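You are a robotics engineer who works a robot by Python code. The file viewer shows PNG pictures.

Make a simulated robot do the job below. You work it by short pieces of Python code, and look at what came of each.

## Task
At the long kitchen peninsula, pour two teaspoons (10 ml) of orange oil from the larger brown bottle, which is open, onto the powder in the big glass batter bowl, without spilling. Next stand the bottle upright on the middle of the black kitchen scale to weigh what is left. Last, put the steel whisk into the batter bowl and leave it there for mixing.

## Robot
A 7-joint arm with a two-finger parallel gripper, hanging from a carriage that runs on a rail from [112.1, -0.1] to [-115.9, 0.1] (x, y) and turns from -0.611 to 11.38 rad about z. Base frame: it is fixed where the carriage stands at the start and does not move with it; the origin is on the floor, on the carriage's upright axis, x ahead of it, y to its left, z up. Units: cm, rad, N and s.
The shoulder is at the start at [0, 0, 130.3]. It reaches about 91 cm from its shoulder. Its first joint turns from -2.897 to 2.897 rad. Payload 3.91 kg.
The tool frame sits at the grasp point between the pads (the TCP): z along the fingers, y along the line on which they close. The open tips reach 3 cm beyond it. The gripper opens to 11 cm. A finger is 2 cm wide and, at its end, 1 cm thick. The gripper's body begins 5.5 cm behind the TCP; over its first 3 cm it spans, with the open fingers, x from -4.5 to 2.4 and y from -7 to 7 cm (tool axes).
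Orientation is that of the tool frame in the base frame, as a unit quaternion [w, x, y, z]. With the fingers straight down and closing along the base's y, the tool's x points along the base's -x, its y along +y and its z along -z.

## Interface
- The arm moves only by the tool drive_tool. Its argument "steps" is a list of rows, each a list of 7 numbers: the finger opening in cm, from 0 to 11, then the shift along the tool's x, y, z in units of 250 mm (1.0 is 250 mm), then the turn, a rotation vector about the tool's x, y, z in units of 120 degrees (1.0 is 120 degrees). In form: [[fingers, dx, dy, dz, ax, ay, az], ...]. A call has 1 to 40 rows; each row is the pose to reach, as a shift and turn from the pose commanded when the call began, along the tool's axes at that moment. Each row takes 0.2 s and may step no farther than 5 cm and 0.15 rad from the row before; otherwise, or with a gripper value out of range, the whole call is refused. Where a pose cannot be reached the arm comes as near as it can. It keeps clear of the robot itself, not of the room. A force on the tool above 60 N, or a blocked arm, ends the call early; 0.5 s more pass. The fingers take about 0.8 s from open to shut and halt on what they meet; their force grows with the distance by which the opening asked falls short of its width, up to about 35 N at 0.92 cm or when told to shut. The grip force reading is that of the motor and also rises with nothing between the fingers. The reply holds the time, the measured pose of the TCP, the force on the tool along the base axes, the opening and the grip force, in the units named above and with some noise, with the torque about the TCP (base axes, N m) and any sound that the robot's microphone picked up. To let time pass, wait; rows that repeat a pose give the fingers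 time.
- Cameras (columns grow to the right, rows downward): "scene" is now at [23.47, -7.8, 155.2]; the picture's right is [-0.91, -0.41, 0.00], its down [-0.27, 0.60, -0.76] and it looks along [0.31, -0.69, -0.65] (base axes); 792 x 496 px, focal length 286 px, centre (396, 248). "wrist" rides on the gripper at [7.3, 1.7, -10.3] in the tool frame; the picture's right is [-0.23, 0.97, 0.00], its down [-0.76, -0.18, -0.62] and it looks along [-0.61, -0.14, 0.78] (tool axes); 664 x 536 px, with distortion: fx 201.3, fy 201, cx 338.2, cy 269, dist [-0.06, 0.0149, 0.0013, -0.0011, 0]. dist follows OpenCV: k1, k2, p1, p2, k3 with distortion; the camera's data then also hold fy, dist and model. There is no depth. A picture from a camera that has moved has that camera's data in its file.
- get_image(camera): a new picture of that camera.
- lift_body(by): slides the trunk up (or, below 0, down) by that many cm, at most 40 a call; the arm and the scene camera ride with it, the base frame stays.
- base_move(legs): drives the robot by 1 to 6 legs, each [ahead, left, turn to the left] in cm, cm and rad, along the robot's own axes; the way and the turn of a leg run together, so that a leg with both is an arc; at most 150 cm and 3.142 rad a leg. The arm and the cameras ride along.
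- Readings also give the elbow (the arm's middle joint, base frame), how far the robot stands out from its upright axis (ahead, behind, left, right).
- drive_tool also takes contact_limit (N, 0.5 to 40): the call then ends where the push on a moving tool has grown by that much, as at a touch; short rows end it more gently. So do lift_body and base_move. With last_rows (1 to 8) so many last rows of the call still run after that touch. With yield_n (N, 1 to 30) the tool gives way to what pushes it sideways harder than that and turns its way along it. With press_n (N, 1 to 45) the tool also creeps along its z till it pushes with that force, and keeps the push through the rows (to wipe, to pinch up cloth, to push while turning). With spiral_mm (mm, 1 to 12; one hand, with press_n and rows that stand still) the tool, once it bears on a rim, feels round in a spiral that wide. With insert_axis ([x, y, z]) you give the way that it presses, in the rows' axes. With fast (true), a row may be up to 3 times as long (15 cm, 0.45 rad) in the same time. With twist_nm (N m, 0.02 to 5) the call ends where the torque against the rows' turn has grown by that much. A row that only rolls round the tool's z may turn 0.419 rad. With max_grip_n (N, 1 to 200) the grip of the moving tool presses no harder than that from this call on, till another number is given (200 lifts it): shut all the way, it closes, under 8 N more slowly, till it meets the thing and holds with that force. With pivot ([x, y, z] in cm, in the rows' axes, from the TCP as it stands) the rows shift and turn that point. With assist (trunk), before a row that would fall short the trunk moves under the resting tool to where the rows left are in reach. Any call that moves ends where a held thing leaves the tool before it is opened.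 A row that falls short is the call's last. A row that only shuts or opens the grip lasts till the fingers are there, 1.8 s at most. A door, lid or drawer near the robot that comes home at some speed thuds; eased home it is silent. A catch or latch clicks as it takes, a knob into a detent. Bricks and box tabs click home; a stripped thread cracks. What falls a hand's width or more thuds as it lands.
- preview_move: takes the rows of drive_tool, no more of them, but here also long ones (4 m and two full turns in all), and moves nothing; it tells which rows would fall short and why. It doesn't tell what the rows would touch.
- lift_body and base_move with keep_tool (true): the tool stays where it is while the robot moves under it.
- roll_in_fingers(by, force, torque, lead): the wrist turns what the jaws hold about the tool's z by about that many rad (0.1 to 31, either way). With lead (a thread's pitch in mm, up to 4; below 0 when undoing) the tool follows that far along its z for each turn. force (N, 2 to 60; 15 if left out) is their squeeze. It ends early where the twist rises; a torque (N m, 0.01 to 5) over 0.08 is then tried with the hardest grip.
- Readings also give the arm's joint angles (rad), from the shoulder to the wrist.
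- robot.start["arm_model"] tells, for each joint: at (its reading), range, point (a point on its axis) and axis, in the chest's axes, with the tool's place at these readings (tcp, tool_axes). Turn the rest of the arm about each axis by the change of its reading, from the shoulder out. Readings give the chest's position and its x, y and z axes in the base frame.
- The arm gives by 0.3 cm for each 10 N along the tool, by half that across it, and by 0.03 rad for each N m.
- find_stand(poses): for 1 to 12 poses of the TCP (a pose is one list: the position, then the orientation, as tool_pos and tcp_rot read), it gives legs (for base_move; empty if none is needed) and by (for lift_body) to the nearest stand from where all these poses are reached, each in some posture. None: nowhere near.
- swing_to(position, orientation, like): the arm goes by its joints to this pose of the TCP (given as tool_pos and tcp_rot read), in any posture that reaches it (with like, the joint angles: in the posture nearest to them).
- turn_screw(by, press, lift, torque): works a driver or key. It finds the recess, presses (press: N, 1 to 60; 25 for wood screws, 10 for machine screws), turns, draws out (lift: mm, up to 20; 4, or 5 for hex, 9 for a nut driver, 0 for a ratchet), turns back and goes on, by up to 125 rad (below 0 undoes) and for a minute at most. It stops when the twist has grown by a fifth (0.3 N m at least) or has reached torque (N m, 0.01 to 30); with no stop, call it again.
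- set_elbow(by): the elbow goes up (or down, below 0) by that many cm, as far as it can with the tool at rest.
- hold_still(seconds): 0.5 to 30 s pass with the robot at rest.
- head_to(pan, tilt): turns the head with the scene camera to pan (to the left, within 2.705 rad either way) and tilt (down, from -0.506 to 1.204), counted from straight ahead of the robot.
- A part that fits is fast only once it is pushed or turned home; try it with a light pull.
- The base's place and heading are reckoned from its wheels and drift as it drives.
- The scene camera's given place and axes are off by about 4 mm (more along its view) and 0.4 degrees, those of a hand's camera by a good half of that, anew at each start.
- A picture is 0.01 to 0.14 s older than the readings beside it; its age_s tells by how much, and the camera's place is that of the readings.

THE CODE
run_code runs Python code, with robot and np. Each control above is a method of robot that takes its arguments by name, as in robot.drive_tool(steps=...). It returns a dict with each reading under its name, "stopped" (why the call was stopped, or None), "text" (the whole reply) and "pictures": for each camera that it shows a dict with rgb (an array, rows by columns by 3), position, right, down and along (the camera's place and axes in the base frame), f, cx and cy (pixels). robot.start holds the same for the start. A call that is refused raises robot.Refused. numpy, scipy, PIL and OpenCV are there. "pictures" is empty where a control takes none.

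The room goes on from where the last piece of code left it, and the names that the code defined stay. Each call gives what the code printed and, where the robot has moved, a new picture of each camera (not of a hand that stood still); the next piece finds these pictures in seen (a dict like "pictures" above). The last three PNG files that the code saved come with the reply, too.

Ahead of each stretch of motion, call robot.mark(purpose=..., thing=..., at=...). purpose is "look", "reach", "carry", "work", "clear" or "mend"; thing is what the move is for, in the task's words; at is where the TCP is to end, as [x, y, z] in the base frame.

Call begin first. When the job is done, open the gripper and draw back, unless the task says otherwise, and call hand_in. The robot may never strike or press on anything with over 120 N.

Request:
begin()

```text
The code runs in /workdir/runs/start0.
clock: 0.0
tool_pos: [49.86, -21.6, 129.59]
tcp_rot: [0.0, 0.0, 1.0, -0.001]
force: [0.8, -0.3, 0.5]
torque: [0.01, -0.01, -0.01]
width: 10.99
grasp_force: 0.2
joint angles: [-0.264, 1.669, 1.141, 1.428, -1.613, -2.011, -1.194]
elbow: [34.74, 5.79, 135.09]
trunk travel left (down, up): [-22.5, 35.5]
robot x, y, heading: [0.19, 0.12, 0.003]
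stands out: [54.8, 9.4, 13.8, 28.6]
chest position: [0.04, 0.04, 130.27]
chest axes: [[1.0, 0.0, 0.0], [0.0, 1.0, 0.0], [0.0, 0.0, 1.0]]
head pan, tilt: [-1.152, 0.712]
at 0 s; pictures: scene, wrist
```

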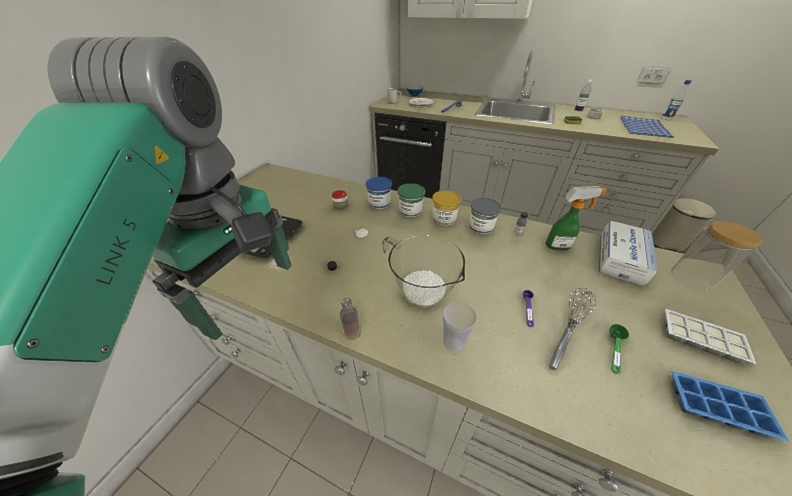

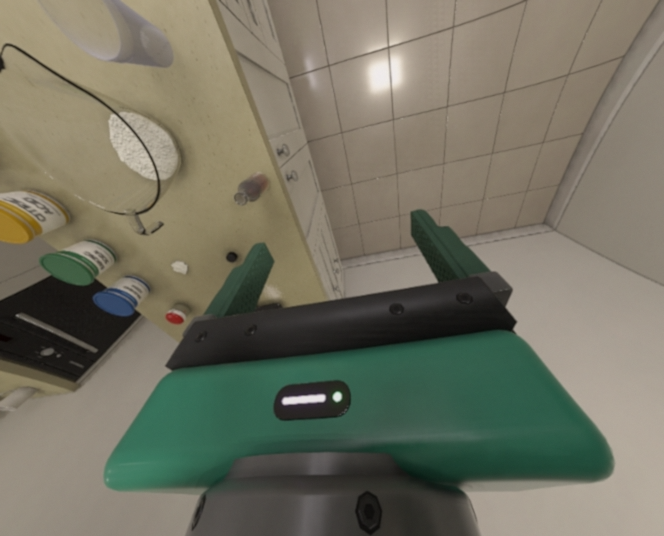

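```python
import numpy as np, cv2
from PIL import Image
S=robot.start
for k,v in S.items():
    if k not in('pictures','text'): print(k,v)
for c,p in S['pictures'].items():
    print(c,{k:(v if k!='rgb' else v.shape) for k,v in p.items()})
def crop(p,x0,y0,x1,y1,s,name):
    im=Image.fromarray(p['rgb'][y0:y1,x0:x1]).resize(((x1-x0)*s,(y1-y0)*s),Image.BICUBIC); im.save(name)
sc=S['pictures']['scene']; wr=S['pictures']['wrist']
crop(sc,230,160,530,370,4,'a.png')
crop(sc,490,190,690,390,5,'b.png')
crop(wr,60,60,320,340,4,'c.png')
```

```text
stopped None
clock 0.0
tool_pos [49.86, -21.6, 129.59]
tcp_rot [0.0, 0.0, 1.0, -0.001]
force [0.8, -0.3, 0.5]
torque [0.01, -0.01, -0.01]
width 10.99
grasp_force 0.2
joint angles [-0.264, 1.669, 1.141, 1.428, -1.613, -2.011, -1.194]
elbow [34.74, 5.79, 135.09]
trunk travel left (down, up) [-22.5, 35.5]
robot x, y, heading [0.19, 0.12, 0.003]
stands out [54.8, 9.4, 13.8, 28.6]
chest position [0.04, 0.04, 130.27]
chest axes [[1.0, 0.0, 0.0], [0.0, 1.0, 0.0], [0.0, 0.0, 1.0]]
head pan, tilt [-1.152, 0.712]
arm_model {'at': [-0.26407, 1.66836, 1.14092, 1.4282, -1.61181, -2.0101, -1.19433], 'range': [[-2.86234, 2.86234], [-1.15192, 2.16421], [-2.56563, 2.56563], [0.03491, 2.56563], [-2.86234, 2.86234], [-2.00713, 2.00713], [-3.00197, 3.00197]], 'point': [[0.0, 0.0, 10.28], [0.0, 0.0, 0.0], [10.25, 2.77, 1.04], [34.91, 5.91, 5.02], [42.04, -1.94, 9.84], [49.83, -21.66, 19.78], [49.83, -21.65, 12.78]], 'axis': [[0.0, 0.0, -1.0], [0.261, -0.9653, 0.0], [0.9607, 0.2598, 0.0973], [0.1942, -0.3793, -0.9047], [0.3327, -0.8421, 0.4245], [-0.93, -0.3675, -0.0002], [-0.0001, 0.0009, -1.0]], 'slides': [False, False, False, False, False, False, False], 'tcp': [49.83, -21.64, -0.72], 'tool_axes': [[-1.0, 0.0002, 0.0001], [0.0002, 1.0, 0.0009], [-0.0001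, 0.0009, -1.0]]}
scene {'position': array([ 23.47,  -7.8 , 155.2 ]), 'right': array([-0.9135, -0.4068,  0.    ]), 'down': array([-0.266 ,  0.5974, -0.7566]), 'along': array([ 0.3078, -0.6912, -0.6539]), 'f': 285.6, 'cx': 396.0, 'cy': 248.0, 'age_s': 0.024, 'rgb': (496, 792, 3)}
wrist {'position': array([ 42.53, -19.81, 139.83]), 'right': array([0.227 , 0.9739, 0.0011]), 'down': array([ 0.7617, -0.1783,  0.6229]), 'along': array([ 0.6069, -0.1405, -0.7823]), 'f': 201.3, 'cx': 338.2, 'cy': 269.0, 'fy': 201.0, 'dist': array([-0.06  ,  0.0149,  0.0013, -0.0011,  0.    ]), 'model': 'radial', 'age_s': 0.047, 'rgb': (536, 664, 3)}
at 0 s; pictures: a.png, b.png, c.png
```

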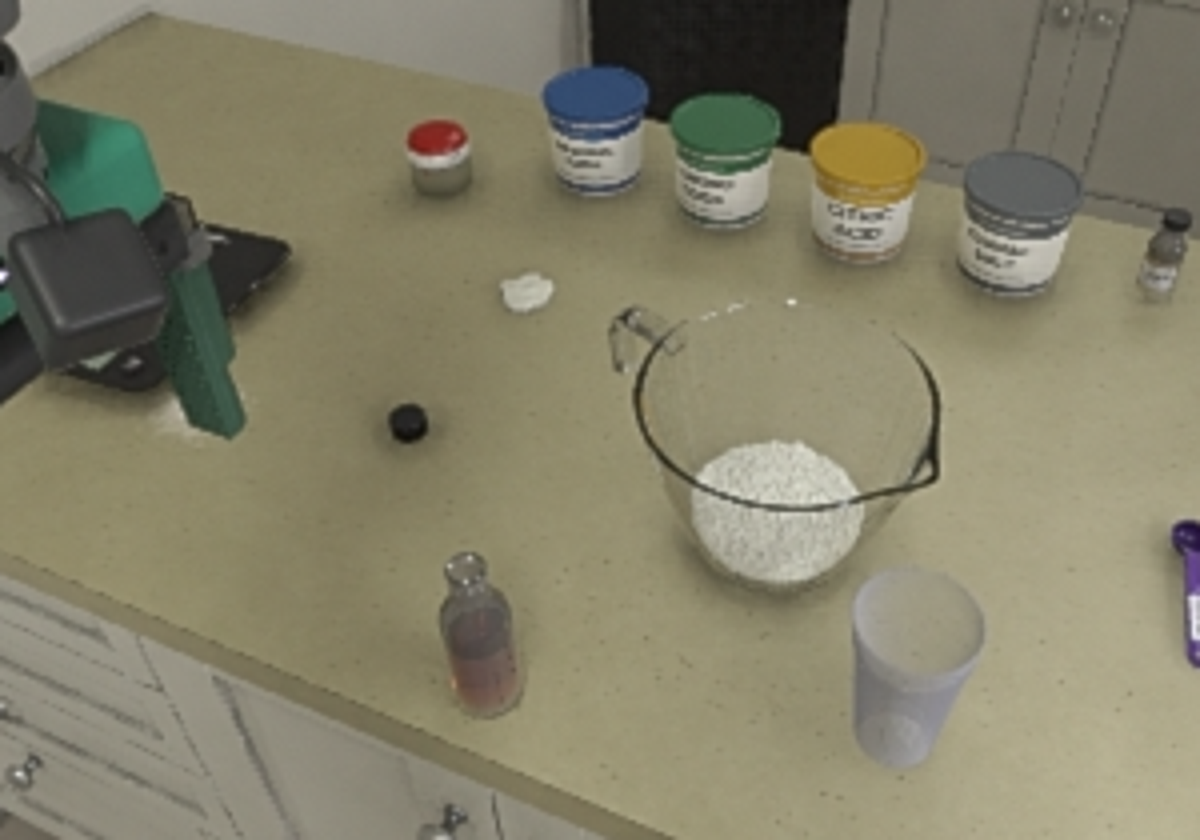

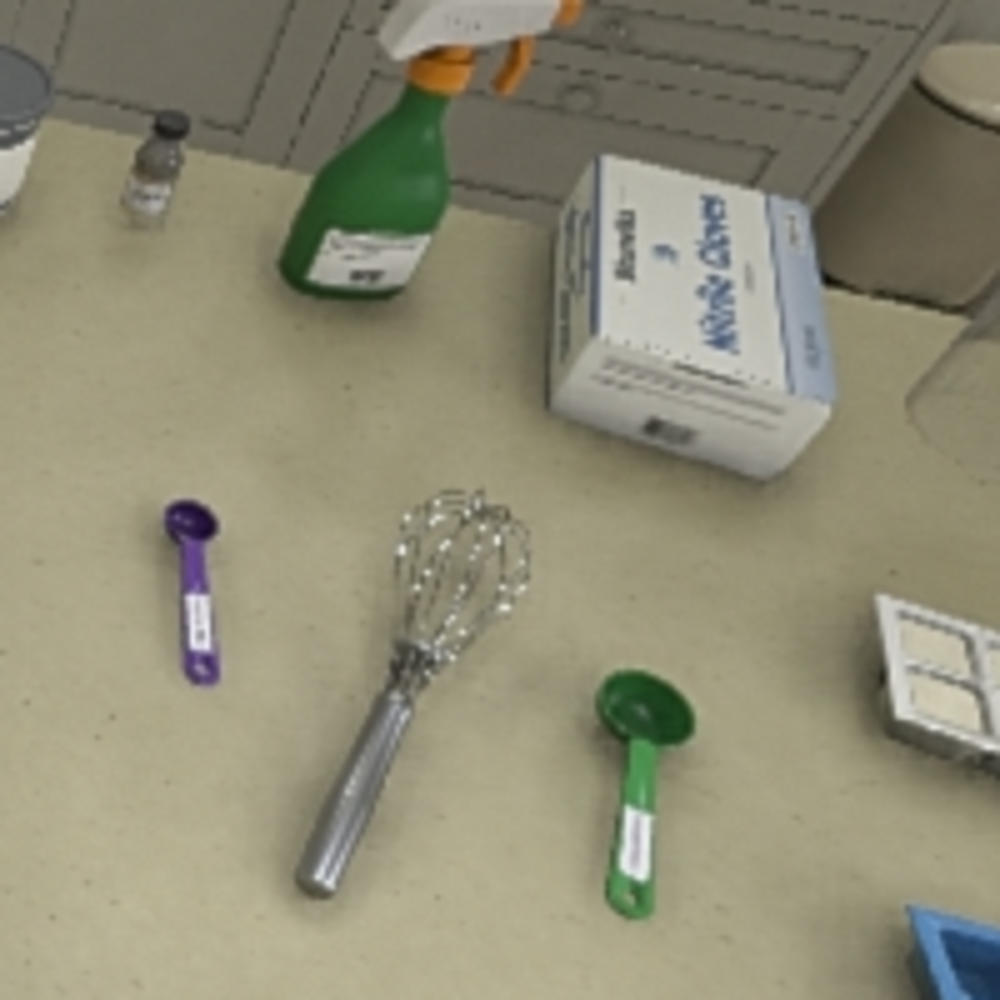

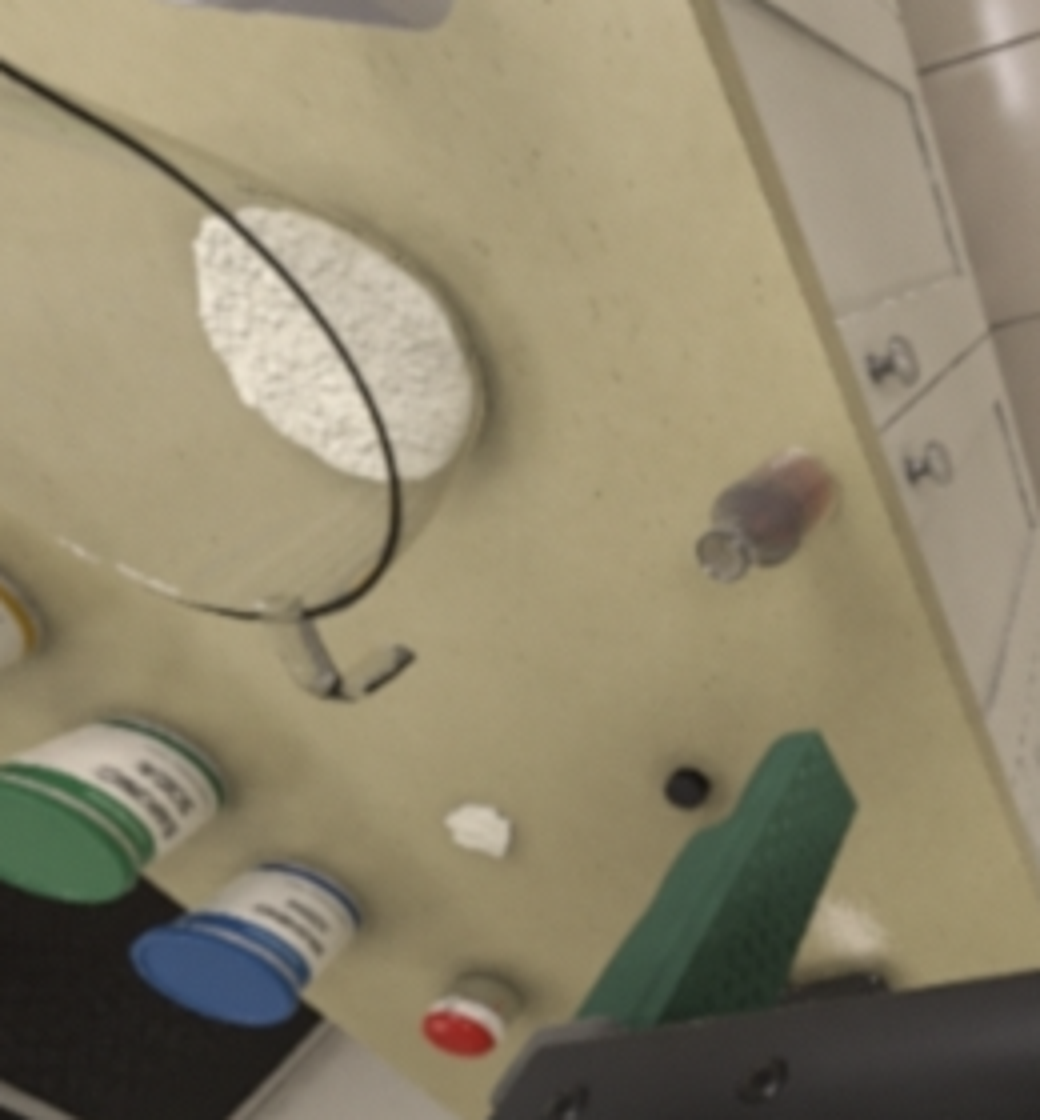

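```python
from scipy.spatial.transform import Rotation as Rot
from scipy.optimize import least_squares
def camR(p): return np.array([p['right'],p['down'],p['along']])
def KD(p):
    K=np.array([[p['f'],0,p['cx']],[0,p.get('fy',p['f']),p['cy']],[0,0,1.]])
    return K,np.array(p.get('dist',np.zeros(5)),float)
def ray(p,u,v):
    K,D=KD(p)
    x=cv2.undistortPointsIter(np.array([[[u,v]]],float),K,D,None,None,(3,100,1e-10))[0,0]
    d=camR(p).T@np.array([x[0],x[1],1]); return d/np.linalg.norm(d)
def proj(p,X):
    K,D=KD(p); X=np.atleast_2d(np.array(X,float))
    Xc=(X-p['position'])@camR(p).T
    return cv2.projectPoints(Xc,np.zeros(3),np.zeros(3),K,D)[0][:,0]
def onz(p,u,v,z):
    d=ray(p,u,v); o=np.array(p['position']); return o+d*(z-o[2])/d[2]
def tri(*obs):
    A=np.zeros((3,3));b=np.zeros(3);L=[]
    for p,u,v in obs:
        d=ray(p,u,v);M=np.eye(3)-np.outer(d,d);A+=M;b+=M@p['position'];L.append((M,p['position']))
    X=np.linalg.solve(A,b); return X.round(2),[round(float(np.linalg.norm(M@(X-o))),2) for M,o in L]
def A_(x,y): return (sc,230+x/4-0.5,160+y/4-0.5)
def C_(x,y): return (wr,60+x/4-0.5,60+y/4-0.5)
print('mouth',tri(A_(466,568),C_(722,556)))
print('cap',tri(A_(408,423),C_(687,788)))
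print('white',tri(A_(527,292),C_(480,830)))
print('red',tri(A_(437,137),C_(462,1030)))
print('blue',tri(A_(596,92),C_(218,975)))
print('powder',tri(A_(778,510),C_(335,345)))
print('knob',tri(A_(440,826),C_(935,463)), tri((sc,362,379),C_(900,362)))
print('stain',tri(A_(185,415),C_(845,925)))
def avg(cam,n=8):
    ps=[robot.get_image(camera=cam)['pictures'][cam] for i in range(n)]
    p=dict(ps[-1]); p['rgb']=np.mean([q['rgb'] for q in ps],0).round().astype(np.uint8)
    for k in('position','right','down','along'): p[k]=np.mean([q[k] for q in ps],0)
    return p
r=robot.get_image(camera='scene'); print(r['text'])
```

```text
mouth (array([ 50.35, -40.12, 104.03]), [0.31, 0.31])
cap (array([ 66.92, -56.68,  93.99]), [0.31, 0.31])
white (array([ 67.85, -76.75,  91.99]), [0.4, 0.4])
red (array([ 85.97, -91.49,  95.45]), [0.68, 0.68])
blue (array([ 71.32, -98.67, 100.15]), [0.69, 0.69])
powder (array([ 37.91, -59.02,  94.83]), [0.43, 0.43])
knob (array([ 53.  , -35.51,  80.38]), [0.5, 0.5]) (array([ 46.86, -36.5 ,  76.25]), [0.4, 0.4])
stain (array([ 70.67, -41.99, 106.95]), [0.23, 0.23])
taken
at 0 s; pictures: none, as the robot has not moved
```

```python
r=robot.get_image(camera='scene'); print(r.keys())
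sc0=avg('scene',16); wr0=avg('wrist',16)
crop(sc0,325,285,375,345,16,'a.png')
crop(wr0,222,160,282,220,16,'b.png')
crop(sc0,225,195,325,285,10,'c.png')
print(sc0['position'],wr0['position'])
```

```text
dict_keys(['stopped', 'text', 'taken', 'pictures'])
[ 23.47  -7.8  155.2 ] [ 42.53 -19.81 139.83]
at 0 s; pictures: a.png, b.png, c.png
```

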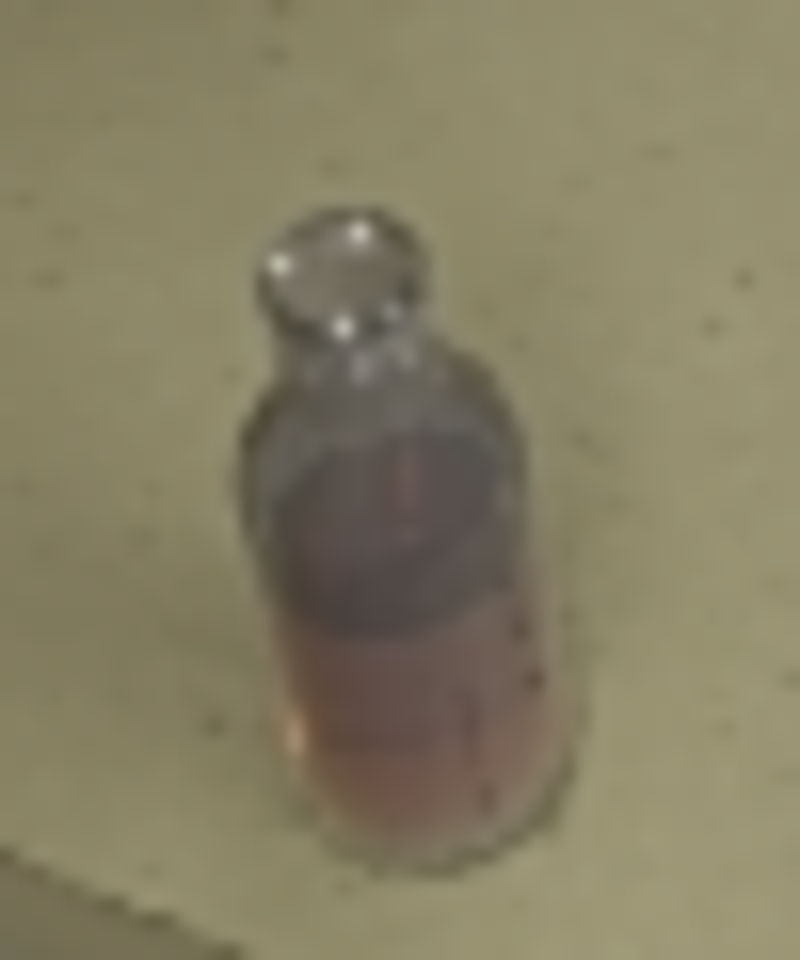

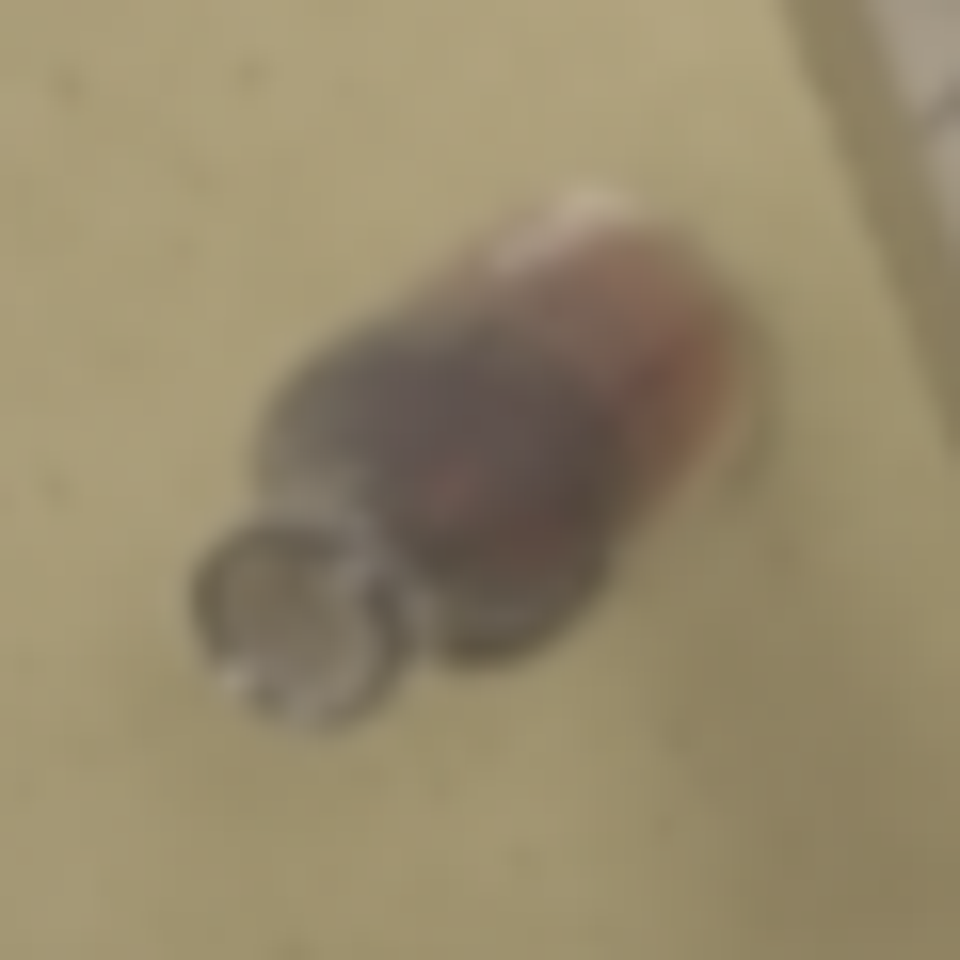

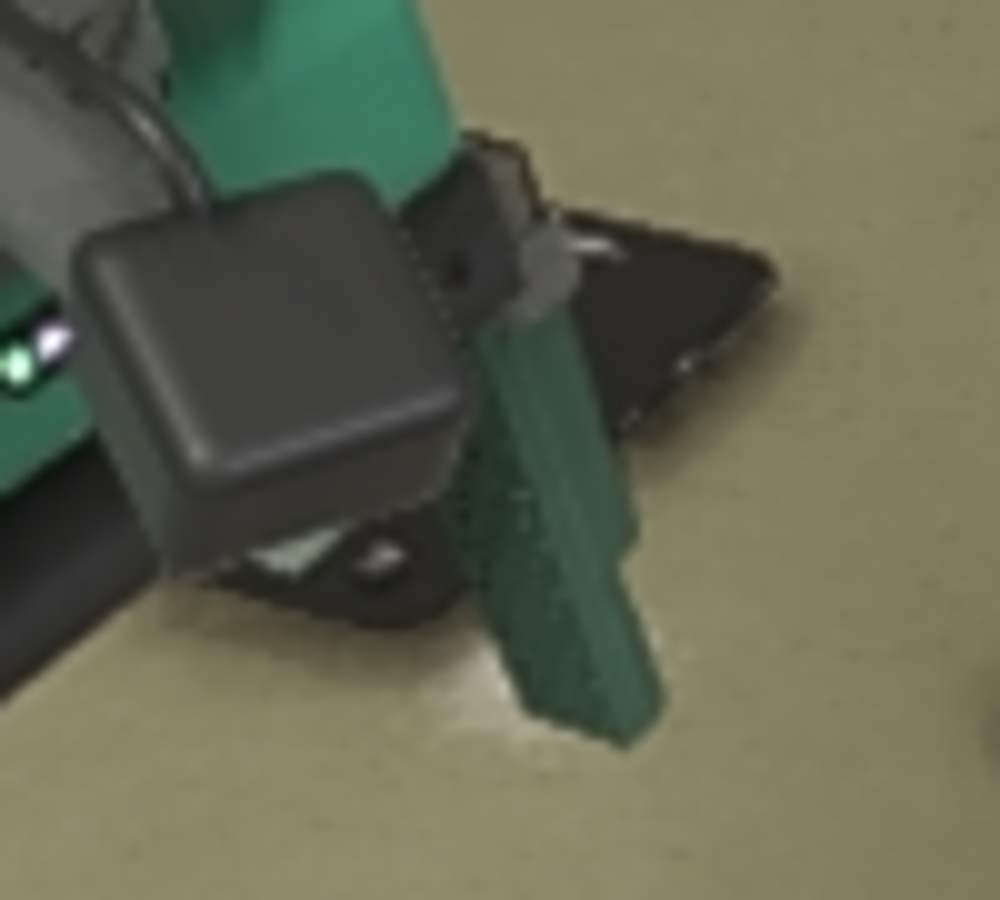

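```python
def ortho(p,z,x0,x1,y0,y1,s):
    xs=np.arange(x1,x0,-1/s); ys=np.arange(y0,y1,1/s)
    X,Y=np.meshgrid(xs,ys); P=np.c_[X.ravel(),Y.ravel(),np.full(X.size,z)]
    uv=proj(p,P).reshape(X.shape+(2,)).astype(np.float32)
    im=cv2.remap(p['rgb'],uv[...,0],uv[...,1],cv2.INTER_CUBIC)
    return im
def grid(im,x0,x1,y0,y1,s,step=10):
    im=im.copy()
    for x in range(int(np.ceil(x0/step)*step),int(x1)+1,step):
        u=int((x1-x)*s); cv2.line(im,(u,0),(u,8),(255,0,0),1); cv2.putText(im,str(x),(u+2,20),0,0.4,(255,0,0),1)
        for y in range(int(np.ceil(y0/step)*step),int(y1)+1,step):
            v=int((y-y0)*s); cv2.drawMarker(im,(u,v),(255,0,0),0,6)
    for y in range(int(np.ceil(y0/step)*step),int(y1)+1,step):
        v=int((y-y0)*s); cv2.putText(im,str(y),(2,v-2),0,0.4,(255,0,0),1)
    return im
Image.fromarray(grid(ortho(sc0,91,-30,120,-110,-25,9),-30,120,-110,-25,9)).save('a.png')
a=ortho(sc0,91,25,80,-85,-30,14); b=ortho(wr0,91,25,80,-85,-30,14)
Image.fromarray(np.hstack([grid(a,25,80,-85,-30,14),grid(b,25,80,-85,-30,14)])).save('b.png')
r=robot.hold_still(seconds=2); print(r['text']); print(r['force'],r['torque'])
```

```text
clock: 2.0
tool_pos: [49.86, -21.6, 129.59]
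tcp_rot: [0.0, 0.0, 1.0, -0.001]
force: [0.3, 0.2, 0.2]
mean force: [0.09, 0.13, 0.05]
torque: [-0.02, 0.02, -0.02]
width: 10.99
grasp_force: 0.1
joint angles: [-0.264, 1.669, 1.141, 1.428, -1.613, -2.011, -1.194]
elbow: [34.74, 5.79, 135.09]
trunk travel left (down, up): [-22.5, 35.5]
robot x, y, heading: [0.19, 0.12, 0.003]
stands out: [54.8, 9.4, 13.8, 28.6]
chest position: [0.04, 0.04, 130.27]
chest axes: [[1.0, 0.0, 0.0], [0.0, 1.0, 0.0], [0.0, 0.0, 1.0]]
head pan, tilt: [-1.152, 0.712]
[0.3, 0.2, 0.2] [-0.02, 0.02, -0.02]
at 2 s; pictures: scene, wrist, a.png, b.png
```

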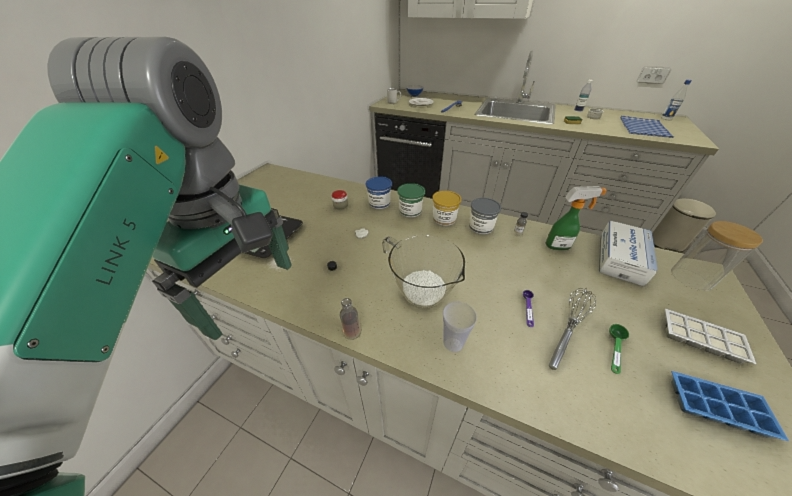

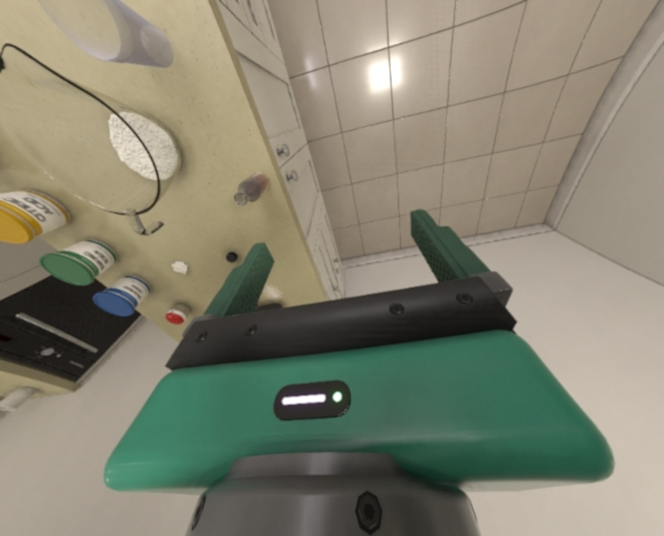

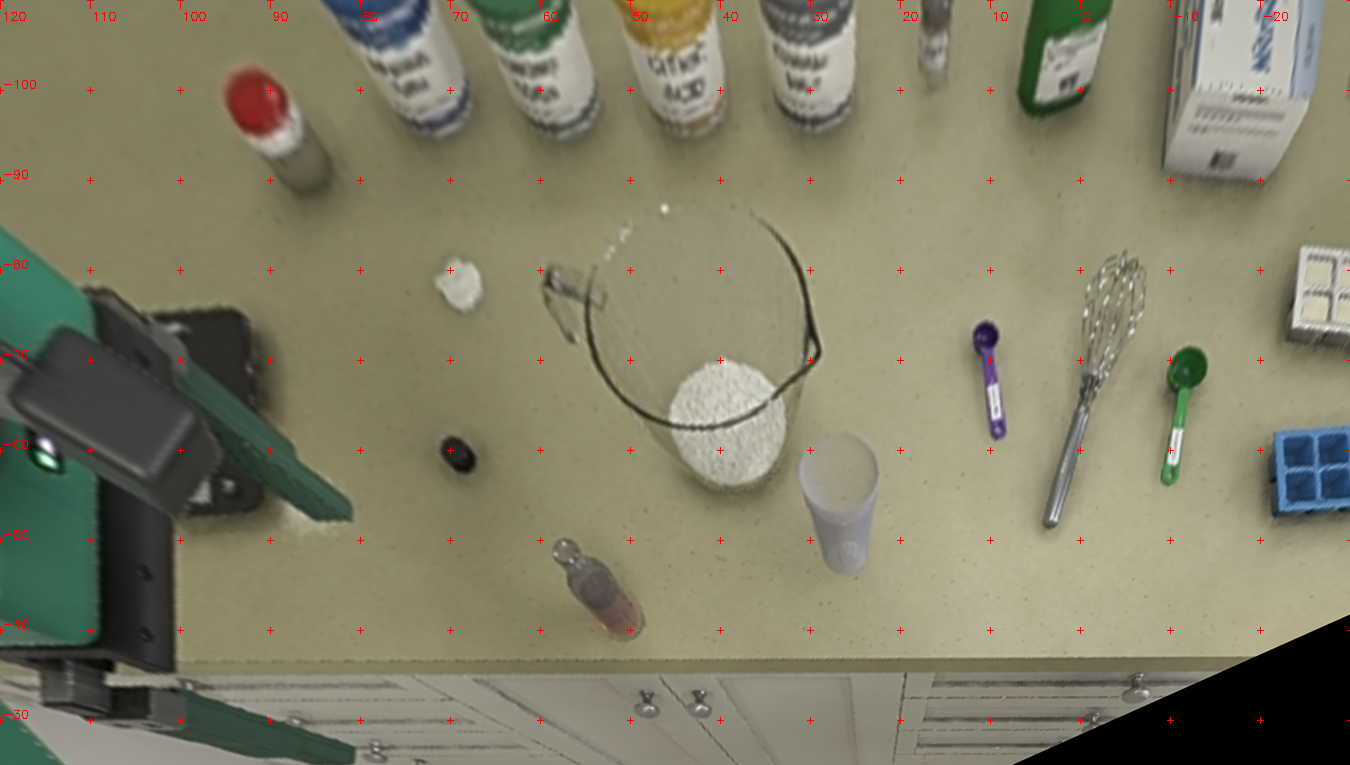

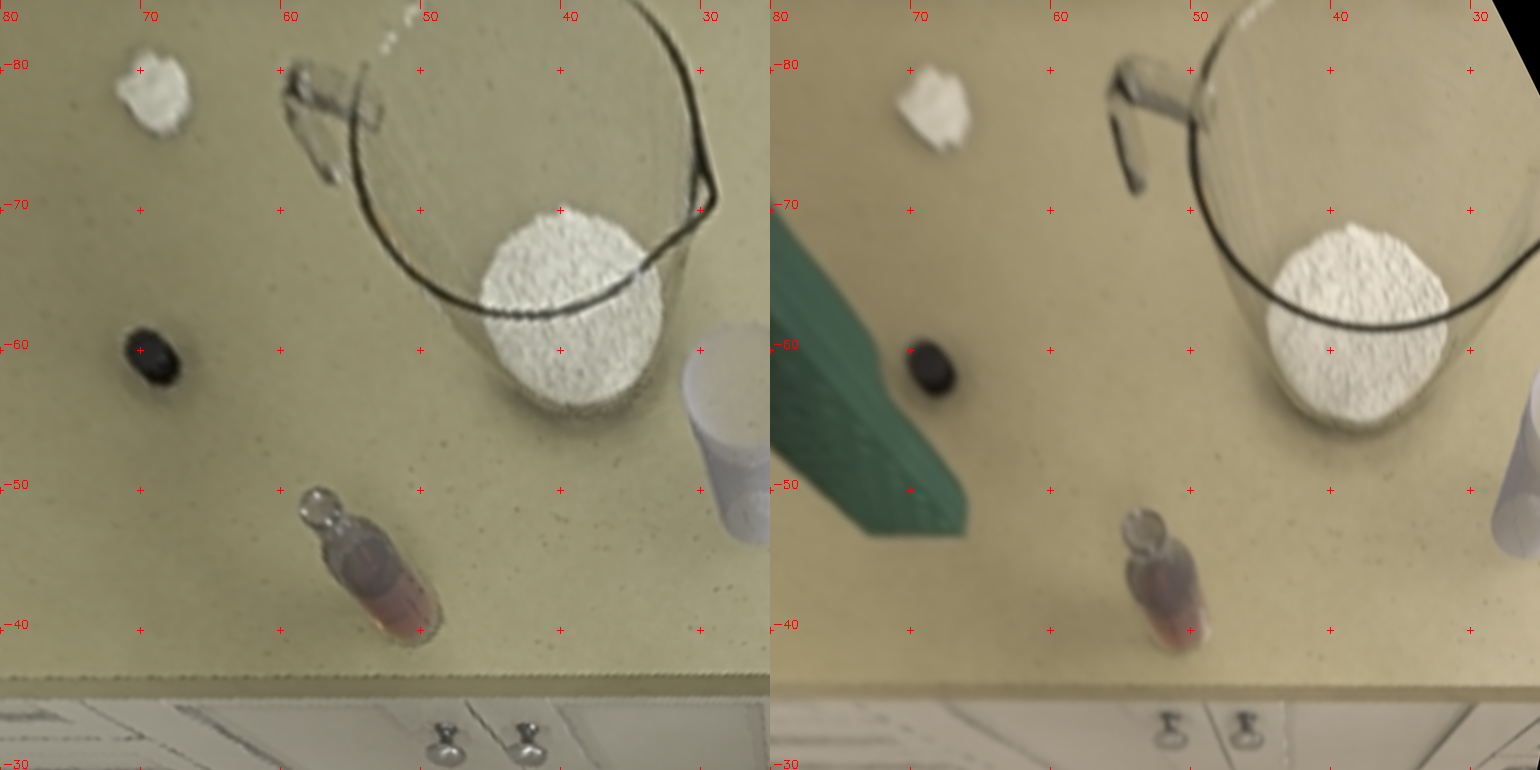

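```python
AM=S['arm_model']; q_at=np.array(AM['at']); LIM=np.array(AM['range']); PT=np.array(AM['point']); AX=np.array(AM['axis']); AX/=np.linalg.norm(AX,axis=1)[:,None]
def fk(q,full=False):
    R=np.eye(3); t=np.zeros(3); pts=[]
    for i in range(7):
        pts.append(R@PT[i]+t)
        Ri=Rot.from_rotvec(AX[i]*(q[i]-q_at[i])).as_matrix()
        t=R@(PT[i]-Ri@PT[i])+t; R=R@Ri
    p=R@np.array(AM['tcp'])+t; Rt=R@np.array(AM['tool_axes']).T
    return (p,Rt,np.array(pts)) if full else (p,Rt)
def ik(p,R,q0,w=0.02):
    def f(q):
        a,B=fk(q); return np.r_[(a-p),30*Rot.from_matrix(B@R.T).as_rotvec(),w*(q-q0)*10]
    s=least_squares(f,np.clip(q0,LIM[:,0]+1e-3,LIM[:,1]-1e-3),bounds=(LIM[:,0],LIM[:,1])); return s.x,np.linalg.norm(s.fun[:6])
def Rq(q): return Rot.from_quat([q[1],q[2],q[3],q[0]]).as_matrix()
def qR(R):
    x=Rot.from_matrix(R).as_quat(); return [float(x[3]),float(x[0]),float(x[1]),float(x[2])]
def Rtool(az,pitch):
    # az: heading of the fingers (deg, base frame), pitch: below level (deg); camera side up/forward
    a,p=np.radians(az),np.radians(pitch); h=np.array([np.cos(a),np.sin(a),0]); u=np.array([0,0,1.])
    z=h*np.cos(p)-u*np.sin(p); x=h*np.sin(p)+u*np.cos(p); return np.c_[x,np.cross(z,x),z]
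# speckle match for the counter height
def hp(im):
    g=im.astype(np.float32).mean(2); return cv2.GaussianBlur(g,(0,0),1.5)-cv2.GaussianBlur(g,(0,0),6)
for box in [(30,47,-52,-38),(55,64,-56,-38),(55,66,-70,-58),(54,66,-90,-82)]:
    out=[]
    for z in(90,91,92,93):
        a=hp(ortho(sc0,z,box[0]-2,box[1]+2,box[2]-2,box[3]+2,14)); b=hp(ortho(wr0,z,*box,14))
        m=cv2.matchTemplate(np.clip(a,-3,3),np.clip(b,-3,3),cv2.TM_CCOEFF_NORMED); _,mx,_,l=cv2.minMaxLoc(m)
        out.append((z,round(mx,2),round(-(l[0]-28)/14,2),round((l[1]-28)/14,2)))
    print(box,out)
# rim circle
def rimpts(p,pts): return np.array([[p,u,v] for u,v in pts],object)
oa=[(54.7,-75),(54.2,-70.5),(51.5,-66),(47,-63.2),(42.5,-62.5),(37,-64),(31.3,-80),(33.5,-83.8)]
ob=[(49.8,-75),(49.3,-71),(46.5,-66),(42,-62.7),(36.8,-61.5),(31,-62.8),(27,-65.5),(48.5,-80.5)]
for z in(102,103,104,105,106):
    res=[]
    for p,o in((sc0,oa),(wr0,ob)):
        P=np.array([onz(p,*proj(p,[x,y,91])[0],z) for x,y in o])
        s=least_squares(lambda c:np.hypot(P[:,0]-c[0],P[:,1]-c[1])-c[2],[38,-61,10]); res.append(s.x.round(2))
    print(z,res)
for z in (91,92):
  print('whisk',z,[onz(sc0,490+x/5-.5,190+y/5-.5,z+h).round(1) for x,y,h in[(316,885,1),(400,700,1.7),(412,665,2),(478,495,3.3),(462,560,3.3)]])
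```

```text
(30, 47, -52, -38) [(90, 0.77, 0.43, -1.0), (91, 0.72, 0.07, -0.93), (92, 0.65, -0.21, -0.86), (93, 0.59, -0.57, -0.79)]
(55, 64, -56, -38) [(90, 0.35, 0.5, -0.79), (91, 0.36, 0.29, -0.71), (92, 0.39, 0.14, -0.71), (93, 0.42, -0.07, -0.64)]
(55, 66, -70, -58) [(90, 0.62, 0.71, -1.0), (91, 0.64, 0.43, -1.0), (92, 0.56, 0.21, -1.0), (93, 0.47, 0.07, -1.07)]
(54, 66, -90, -82) [(90, 0.47, 1.07, -1.29), (91, 0.53, 0.86, -1.43), (92, 0.4, 0.64, -1.57), (93, 0.48, 0.43, -1.71)]
102 [array([ 39.27, -63.44,  10.31]), array([ 37.9 , -62.4 ,  10.28])]
103 [array([ 38.97, -62.39,  10.12]), array([ 38.02, -61.27,  10.01])]
104 [array([ 38.67, -61.34,   9.92]), array([ 38.14, -60.15,   9.74])]
105 [array([ 38.38, -60.3 ,   9.73]), array([ 38.26, -59.02,   9.46])]
106 [array([ 38.08, -59.25,   9.53]), array([ 38.39, -57.9 ,   9.19])]
whisk 91 [array([  3.6, -51.3,  92. ]), array([  0.3, -63. ,  92.7]), array([ -0.2, -65.2,  93. ]), array([ -3.3, -77.9,  94.3]), array([ -2.3, -72.4,  94.3])]
whisk 92 [array([  3.9, -50.6,  93. ]), array([  0.6, -62.1,  93.7]), array([  0.2, -64.3,  94. ]), array([ -2.9, -76.7,  95.3]), array([ -1.9, -71.3,  95.3])]
at 2 s; pictures: none, as the robot has not moved
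```

```python
M=[]
for i in range(4):
    r=robot.hold_still(seconds=5); M.append(r['mean force'])
print(np.array(M))
```

```text
[[ 0.01  0.02  0.05]
 [-0.11  0.05  0.06]
 [ 0.1   0.01  0.01]
 [ 0.14 -0.07 -0.03]]
at 22 s; pictures: scene, wrist
```

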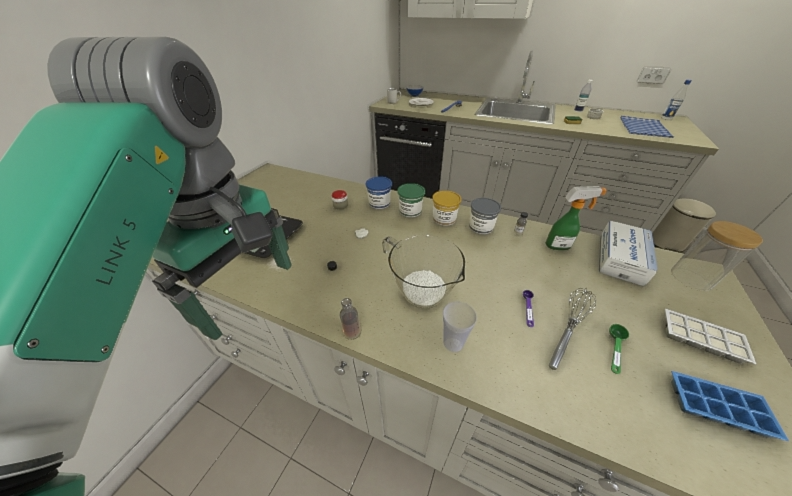

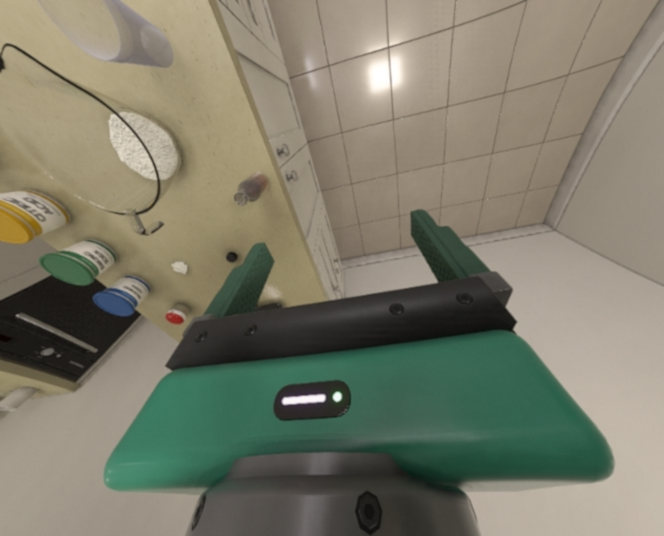

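```python
from scipy.spatial.transform import Slerp
def path_ik(poses,q0,base,n=8):
    q=np.array(q0); out=[]; p0,R0=fk(q); p0=p0+base
    for p1,R1 in poses:
        sl=Slerp([0,1],Rot.from_matrix([R0,R1])); worst=0
        for t in np.linspace(0,1,n+1)[1:]:
            q,e=ik_mid(p0+(p1-p0)*t-base,sl(t).as_matrix(),q); worst=max(worst,e)
        out.append((q.copy(),worst)); p0,R0=p1,R1
    return out
MID=LIM.mean(1); HALF=(LIM[:,1]-LIM[:,0])/2
def ik_mid(p,R,q0):
    def f(q):
        a,B=fk(q); return np.r_[(a-p),30*Rot.from_matrix(B@R.T).as_rotvec(),0.3*(q-q0),0.2*((q-MID)/HALF)**5]
    s=least_squares(f,np.clip(q0,LIM[:,0]+1e-3,LIM[:,1]-1e-3),bounds=(LIM[:,0],LIM[:,1]),max_nfev=30); return s.x,np.linalg.norm(s.fun[:6])
q0=np.array(S['joint angles'])
import time
t0=time.time()
for bx,dz,az in[(20,0,-90),(30,0,-90),(30,-10,-90),(45,0,-90),(30,0,-70)]:
    base=np.array([bx,0,130.27+dz]); G=np.array([50.6,-40.5,96.5]); Rg=Rtool(az,20); h=np.array([np.cos(np.radians(az)),np.sin(np.radians(az)),0])
    B=np.array([38.4,-60.3,0])
    poses=[(G-10*Rg[:,2],Rg),(G,Rg),(B-8*h+[0,0,113],Rg),(B-7*h+[0,0,108],Rtool(az,100))]
    print(bx,dz,az)
    for q,e in path_ik(poses,q0,base,5): print('  ',q.round(2),round(e,2),(fk(q,True)[2][3]+base).round(0),(fk(q,True)[2][5]+base).round(0))
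print(time.time()-t0)
```

```text
20 0 -90
   [-1.11  0.66  1.92  2.14 -1.33 -0.77 -2.42] 0.01 [ 32.  17. 101.] [ 51. -12. 107.]
   [-0.82  0.39  1.71  1.94 -1.13 -0.83 -2.4 ] 0.0 [32.  7. 97.] [ 51. -21. 104.]
   [ 0.35  0.33  0.8   2.18 -0.54 -1.17 -3.  ] 0.01 [32. -7. 98.] [ 38. -33. 120.]
   [ 0.93  1.24  0.85  0.8  -0.84 -2.01 -3.  ] 7.77 [ 38. -29. 121.] [ 43. -63. 126.]
30 0 -90
   [-1.32  0.71  2.29  2.37 -1.03 -0.67 -2.63] 0.01 [ 38.  20. 102.] [ 51. -12. 107.]
   [-1.19  0.41  2.25  2.15 -0.86 -0.75 -2.6 ] 0.0 [37. 10. 97.] [ 51. -21. 104.]
   [-0.84 -0.31  2.06  2.3  -0.21 -1.31 -2.71] 0.0 [ 24. -12.  97.] [ 38. -33. 120.]
   [-1.07 -1.15  2.01  1.47  1.22 -2.01 -2.3 ] 1.33 [ 17. -31. 117.] [ 38. -56. 127.]
30 -10 -90
   [-1.18  0.64  1.99  2.56 -0.99 -0.95 -2.88] 0.01 [41. 17. 91.] [ 51. -12. 107.]
   [-1.17  0.2   2.06  2.35 -0.78 -1.13 -2.69] 0.01 [35.  4. 85.] [ 51. -21. 104.]
   [-0.93 -0.71  2.12  2.34 -0.01 -1.62 -2.51] 0.0 [ 18. -22.  95.] [ 38. -33. 120.]
   [-1.02 -1.15  2.13  1.61  1.26 -2.01 -2.24] 7.77 [ 15. -30. 108.] [ 36. -54. 123.]
45 0 -90
   [-1.24  0.81  2.57  2.55 -0.57 -0.6  -3.  ] 4.46 [ 55.  22. 104.] [ 56. -13. 108.]
   [-1.14  0.5   2.57  2.29 -0.41 -0.65 -3.  ] 4.31 [53. 12. 97.] [ 54. -22. 104.]
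   [-0.18 -0.55  1.74  2.31  0.21 -1.14 -2.72] 4.41 [ 27.  -7. 100.] [ 38. -33. 120.]
   [-0.78 -1.15  1.98  1.5   1.19 -2.01 -2.57] 2.02 [ 24. -26. 117.] [ 38. -56. 127.]
30 0 -70
   [-1.56  0.63  2.57  2.47 -0.49 -0.7  -3.  ] 3.85 [ 32.  18. 100.] [ 45. -13. 108.]
   [-1.47  0.34  2.57  2.21 -0.33 -0.69 -3.  ] 3.6 [33.  9. 96.] [ 46. -22. 104.]
   [-0.34 -0.81  1.61  2.28  0.35 -0.98 -2.57] 4.81 [  7. -12. 106.] [ 29. -35. 120.]
   [-1.03 -1.15  1.98  1.49  1.17 -2.01 -2.69] 2.26 [ 16. -30. 117.] [ 36. -56. 127.]
5.784373760223389
at 22 s; pictures: none, as the robot has not moved
```

```python
def fk_axes(q):
    R=np.eye(3); t=np.zeros(3); pts=[]; axs=[]
    for i in range(7):
        pts.append(R@PT[i]+t); axs.append(R@AX[i])
        Ri=Rot.from_rotvec(AX[i]*(q[i]-q_at[i])).as_matrix()
        t=R@(PT[i]-Ri@PT[i])+t; R=R@Ri
    return np.array(pts),np.array(axs)
P0,A0=fk_axes(np.zeros(7)); print(P0.round(2),A0.round(3)); p00,R00=fk(np.zeros(7)); print(p00.round(2),R00.round(3))
```

```text
[[ 0.000e+00  0.000e+00  1.028e+01]
 [ 0.000e+00  0.000e+00  0.000e+00]
 [ 0.000e+00 -0.000e+00 -1.067e+01]
 [ 3.750e+00  0.000e+00 -3.556e+01]
 [-0.000e+00  0.000e+00 -4.659e+01]
 [-1.000e-02  0.000e+00 -7.001e+01]
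 [-1.000e-02  0.000e+00 -7.701e+01]] [[ 0.  0. -1.]
 [-0. -1.  0.]
 [-0.  0. -1.]
 [ 0. -1. -0.]
 [-0.  0. -1.]
 [ 0. -1. -0.]
 [-0.  0. -1.]]
[-1.000e-02  0.000e+00 -9.051e+01] [[-1. -0. -0.]
 [-0.  1.  0.]
 [ 0.  0. -1.]]
at 22 s; pictures: none, as the robot has not moved
```

```python
def Ry(a): c,s=np.cos(a),np.sin(a); return np.array([[c,0,s],[0,1,0],[-s,0,c]])
def Rz(a): c,s=np.cos(a),np.sin(a); return np.array([[c,-s,0],[s,c,0],[0,0,1]])
E0=np.array([3.75,0,-35.56]); W0=np.array([0,0,-70.01]); LT=20.5
q4s=np.linspace(0.25,2.7,500); Wq=np.array([E0+Ry(-a)@(W0-E0) for a in q4s]); Dq=np.linalg.norm(Wq,axis=1)
PSI=np.radians(np.arange(-180,180,5))
def zyz(M,sg):
    b=sg*np.arccos(np.clip(M[:,2,2],-1,1)); a=np.arctan2(sg*M[:,1,2],sg*M[:,0,2]); c=np.arctan2(sg*M[:,2,1],-sg*M[:,2,0]); return -a,-b,-c
def ik_all(p,R,sgs=-1,sgw=1):
    w=p-LT*R[:,2]; d=np.linalg.norm(w)
    if d>Dq[0] or d<Dq[-1]: return None,None
    q4=np.interp(-d,-Dq,q4s); w0=E0+Ry(-q4)@(W0-E0)
    a=w0/np.linalg.norm(w0); e=E0-a*(E0@a); e/=np.linalg.norm(e); F0=np.c_[a,e,np.cross(a,e)]
    b=w/d; u=np.array([0,0,-1.]); u=u-b*(u@b); u/=np.linalg.norm(u); v=np.cross(b,u)
    ee=np.cos(PSI)[:,None]*u+np.sin(PSI)[:,None]*v
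    F=np.stack([np.tile(b,(len(PSI),1)),ee,np.cross(b,ee)],2); Rs=F@F0.T
    q1,q2,q3=zyz(Rs,sgs)
    Rw=np.transpose(Rs@Ry(-q4),(0,2,1))@R@R00.T
    q5,q6,q7=zyz(Rw,sgw)
    return np.c_[q1,q2,q3,np.full(len(PSI),q4),q5,q6,q7],Rs@E0
def margin(Q): return np.minimum(Q-LIM[:,0],LIM[:,1]-Q).min(1)
Q,E=ik_all(*fk(q0)); i=np.argmin(np.abs(Q-q0).sum(1)); print(Q[i].round(2),np.degrees(PSI[i]))
def seqposes(az,pt,az2=None):
    az2=az if az2 is None else az2
    G=np.array([50.6,-40.5,96.5]); Rg=Rtool(az,pt); h=np.array([np.cos(np.radians(az2)),np.sin(np.radians(az2)),0]); B=np.array([38.4,-60.3,0])
    return [(G-9*Rg[:,2],Rg),(G,Rg),(B-9*h+[0,0,112],Rtool(az2,pt)),(B-8*h+[0,0,110],Rtool(az2,pt+45)),(B-7*h+[0,0,108],Rtool(az2,pt+88))]
res=[]
for sgw in(1,-1):
 for bx in range(0,80,10):
  for dz in (0,10,20,30):
   for az in (-60,-90,-120,-150,-180):
    for pt in (15,):
     base=np.array([bx,0,130.27+dz]); ms=[];ps=[]
     for p,R in seqposes(az,pt):
        Q,E=ik_all(p-base,R,-1,sgw)
        if Q is None: ms.append(-1);ps.append(0);continue
        m=margin(Q); m[PSI>0.3]=-1; ms.append(m.max()); ps.append(int(np.degrees(PSI[m.argmax()])))
     res.append((round(min(ms),2),sgw,bx,dz,az,pt,np.round(ms,2).tolist(),ps))
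res.sort(reverse=True)
for r_ in res[:30]: print(r_)
```

```text
[-0.27  1.68  1.15  1.43 -1.62 -2.   -1.19] 75.0
(np.float64(0.65), 1, 10, 20, -90, 15, [0.91, 0.85, 0.95, 0.72, 0.65], [14, -14, -20, -85, -100])
(np.float64(0.6), 1, 10, 10, -90, 15, [0.87, 1.06, 0.72, 0.68, 0.6], [14, 14, -25, -95, -110])
(np.float64(0.6), -1, 10, 10, -90, 15, [0.87, 1.06, 0.65, 0.63, 0.6], [14, 14, 14, -100, -110])
(np.float64(0.56), 1, 30, 20, -120, 15, [0.56, 0.78, 0.93, 0.61, 0.72], [14, 14, 10, -95, -95])
(np.float64(0.54), -1, 30, 20, -120, 15, [0.56, 0.78, 0.93, 0.54, 0.72], [14, 14, 10, -100, -95])
(np.float64(0.53), -1, 10, 20, -90, 15, [0.91, 0.85, 0.85, 0.53, 0.65], [14, -14, 14, -100, -100])
(np.float64(0.51), 1, 30, 10, -120, 15, [0.51, 0.74, 0.71, 0.56, 0.65], [14, 14, 0, -105, -100])
(np.float64(0.51), -1, 30, 10, -120, 15, [0.51, 0.74, 0.71, 0.56, 0.65], [14, 14, 0, -105, -100])
(np.float64(0.48), 1, 50, 30, -150, 15, [0.48, 0.67, 0.85, 0.66, 0.7], [14, 14, 14, 14, -95])
(np.float64(0.48), 1, 20, 30, -90, 15, [0.96, 0.56, 0.71, 0.76, 0.48], [10, -90, 14, -70, -90])
(np.float64(0.48), -1, 50, 30, -150, 15, [0.48, 0.67, 0.85, 0.52, 0.7], [14, 14, 14, -100, -95])
(np.float64(0.47), 1, 20, 20, -90, 15, [0.47, 1.17, 0.57, 0.71, 0.67], [-29, 10, 10, -80, -100])
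(np.float64(0.47), 1, 10, 0, -90, 15, [0.78, 0.95, 0.57, 0.56, 0.47], [14, 14, -25, -95, -105])
(np.float64(0.47), -1, 20, 20, -90, 15, [0.47, 1.17, 0.57, 0.48, 0.67], [-29, 10, 10, -105, -100])
(np.float64(0.47), -1, 10, 0, -90, 15, [0.78, 0.95, 0.55, 0.56, 0.47], [14, 14, 14, -95, -105])
(np.float64(0.46), 1, 20, 20, -120, 15, [0.46, 0.64, 0.86, 0.6, 0.73], [14, 14, 14, -100, -95])
(np.float64(0.46), -1, 20, 20, -120, 15, [0.46, 0.64, 0.86, 0.6, 0.73], [14, 14, 14, -100, -95])
(np.float64(0.45), 1, 30, 0, -120, 15, [0.47, 0.68, 0.56, 0.45, 0.52], [14, 14, 0, -100, -100])
(np.float64(0.45), 1, 0, 0, -90, 15, [0.76, 0.92, 0.68, 0.56, 0.45], [14, 14, -10, -95, -119])
(np.float64(0.45), -1, 30, 0, -120, 15, [0.47, 0.68, 0.56, 0.45, 0.52], [14, 14, 0, -100, -100])
(np.float64(0.45), -1, 0, 0, -90, 15, [0.76, 0.92, 0.76, 0.56, 0.45], [14, 14, 14, -95, -119])
(np.float64(0.43), 1, 40, 30, -120, 15, [0.43, 0.87, 0.96, 0.65, 0.76], [-20, 5, 5, -10, -90])
(np.float64(0.42), 1, 50, 20, -150, 15, [0.42, 0.66, 0.81, 0.59, 0.59], [14, 14, 14, -100, -100])
(np.float64(0.42), -1, 50, 20, -150, 15, [0.42, 0.66, 0.81, 0.59, 0.59], [14, 14, 14, -100, -100])
(np.float64(0.41), 1, 30, 30, -120, 15, [0.6, 0.41, 1.09, 0.68, 0.78], [14, -105, 14, -80, -90])
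(np.float64(0.41), 1, 20, 10, -120, 15, [0.41, 0.6, 0.79, 0.57, 0.66], [14, 14, 14, -105, -100])
(np.float64(0.41), -1, 30, 30, -120, 15, [0.6, 0.41, 1.09, 0.42, 0.78], [14, -45, 14, -100, -90])
(np.float64(0.41), -1, 20, 10, -120, 15, [0.41, 0.6, 0.79, 0.57, 0.66], [14, 14, 14, -105, -100])
(np.float64(0.4), 1, 20, 10, -90, 15, [0.4, 0.71, 0.53, 0.69, 0.61], [-25, -25, -70, -95, -105])
(np.float64(0.39), 1, 70, 10, -180, 15, [0.39, 0.6, 0.57, 0.55, 0.52], [14, 14, 14, -110, -115])
at 22 s; pictures: none, as the robot has not moved
```

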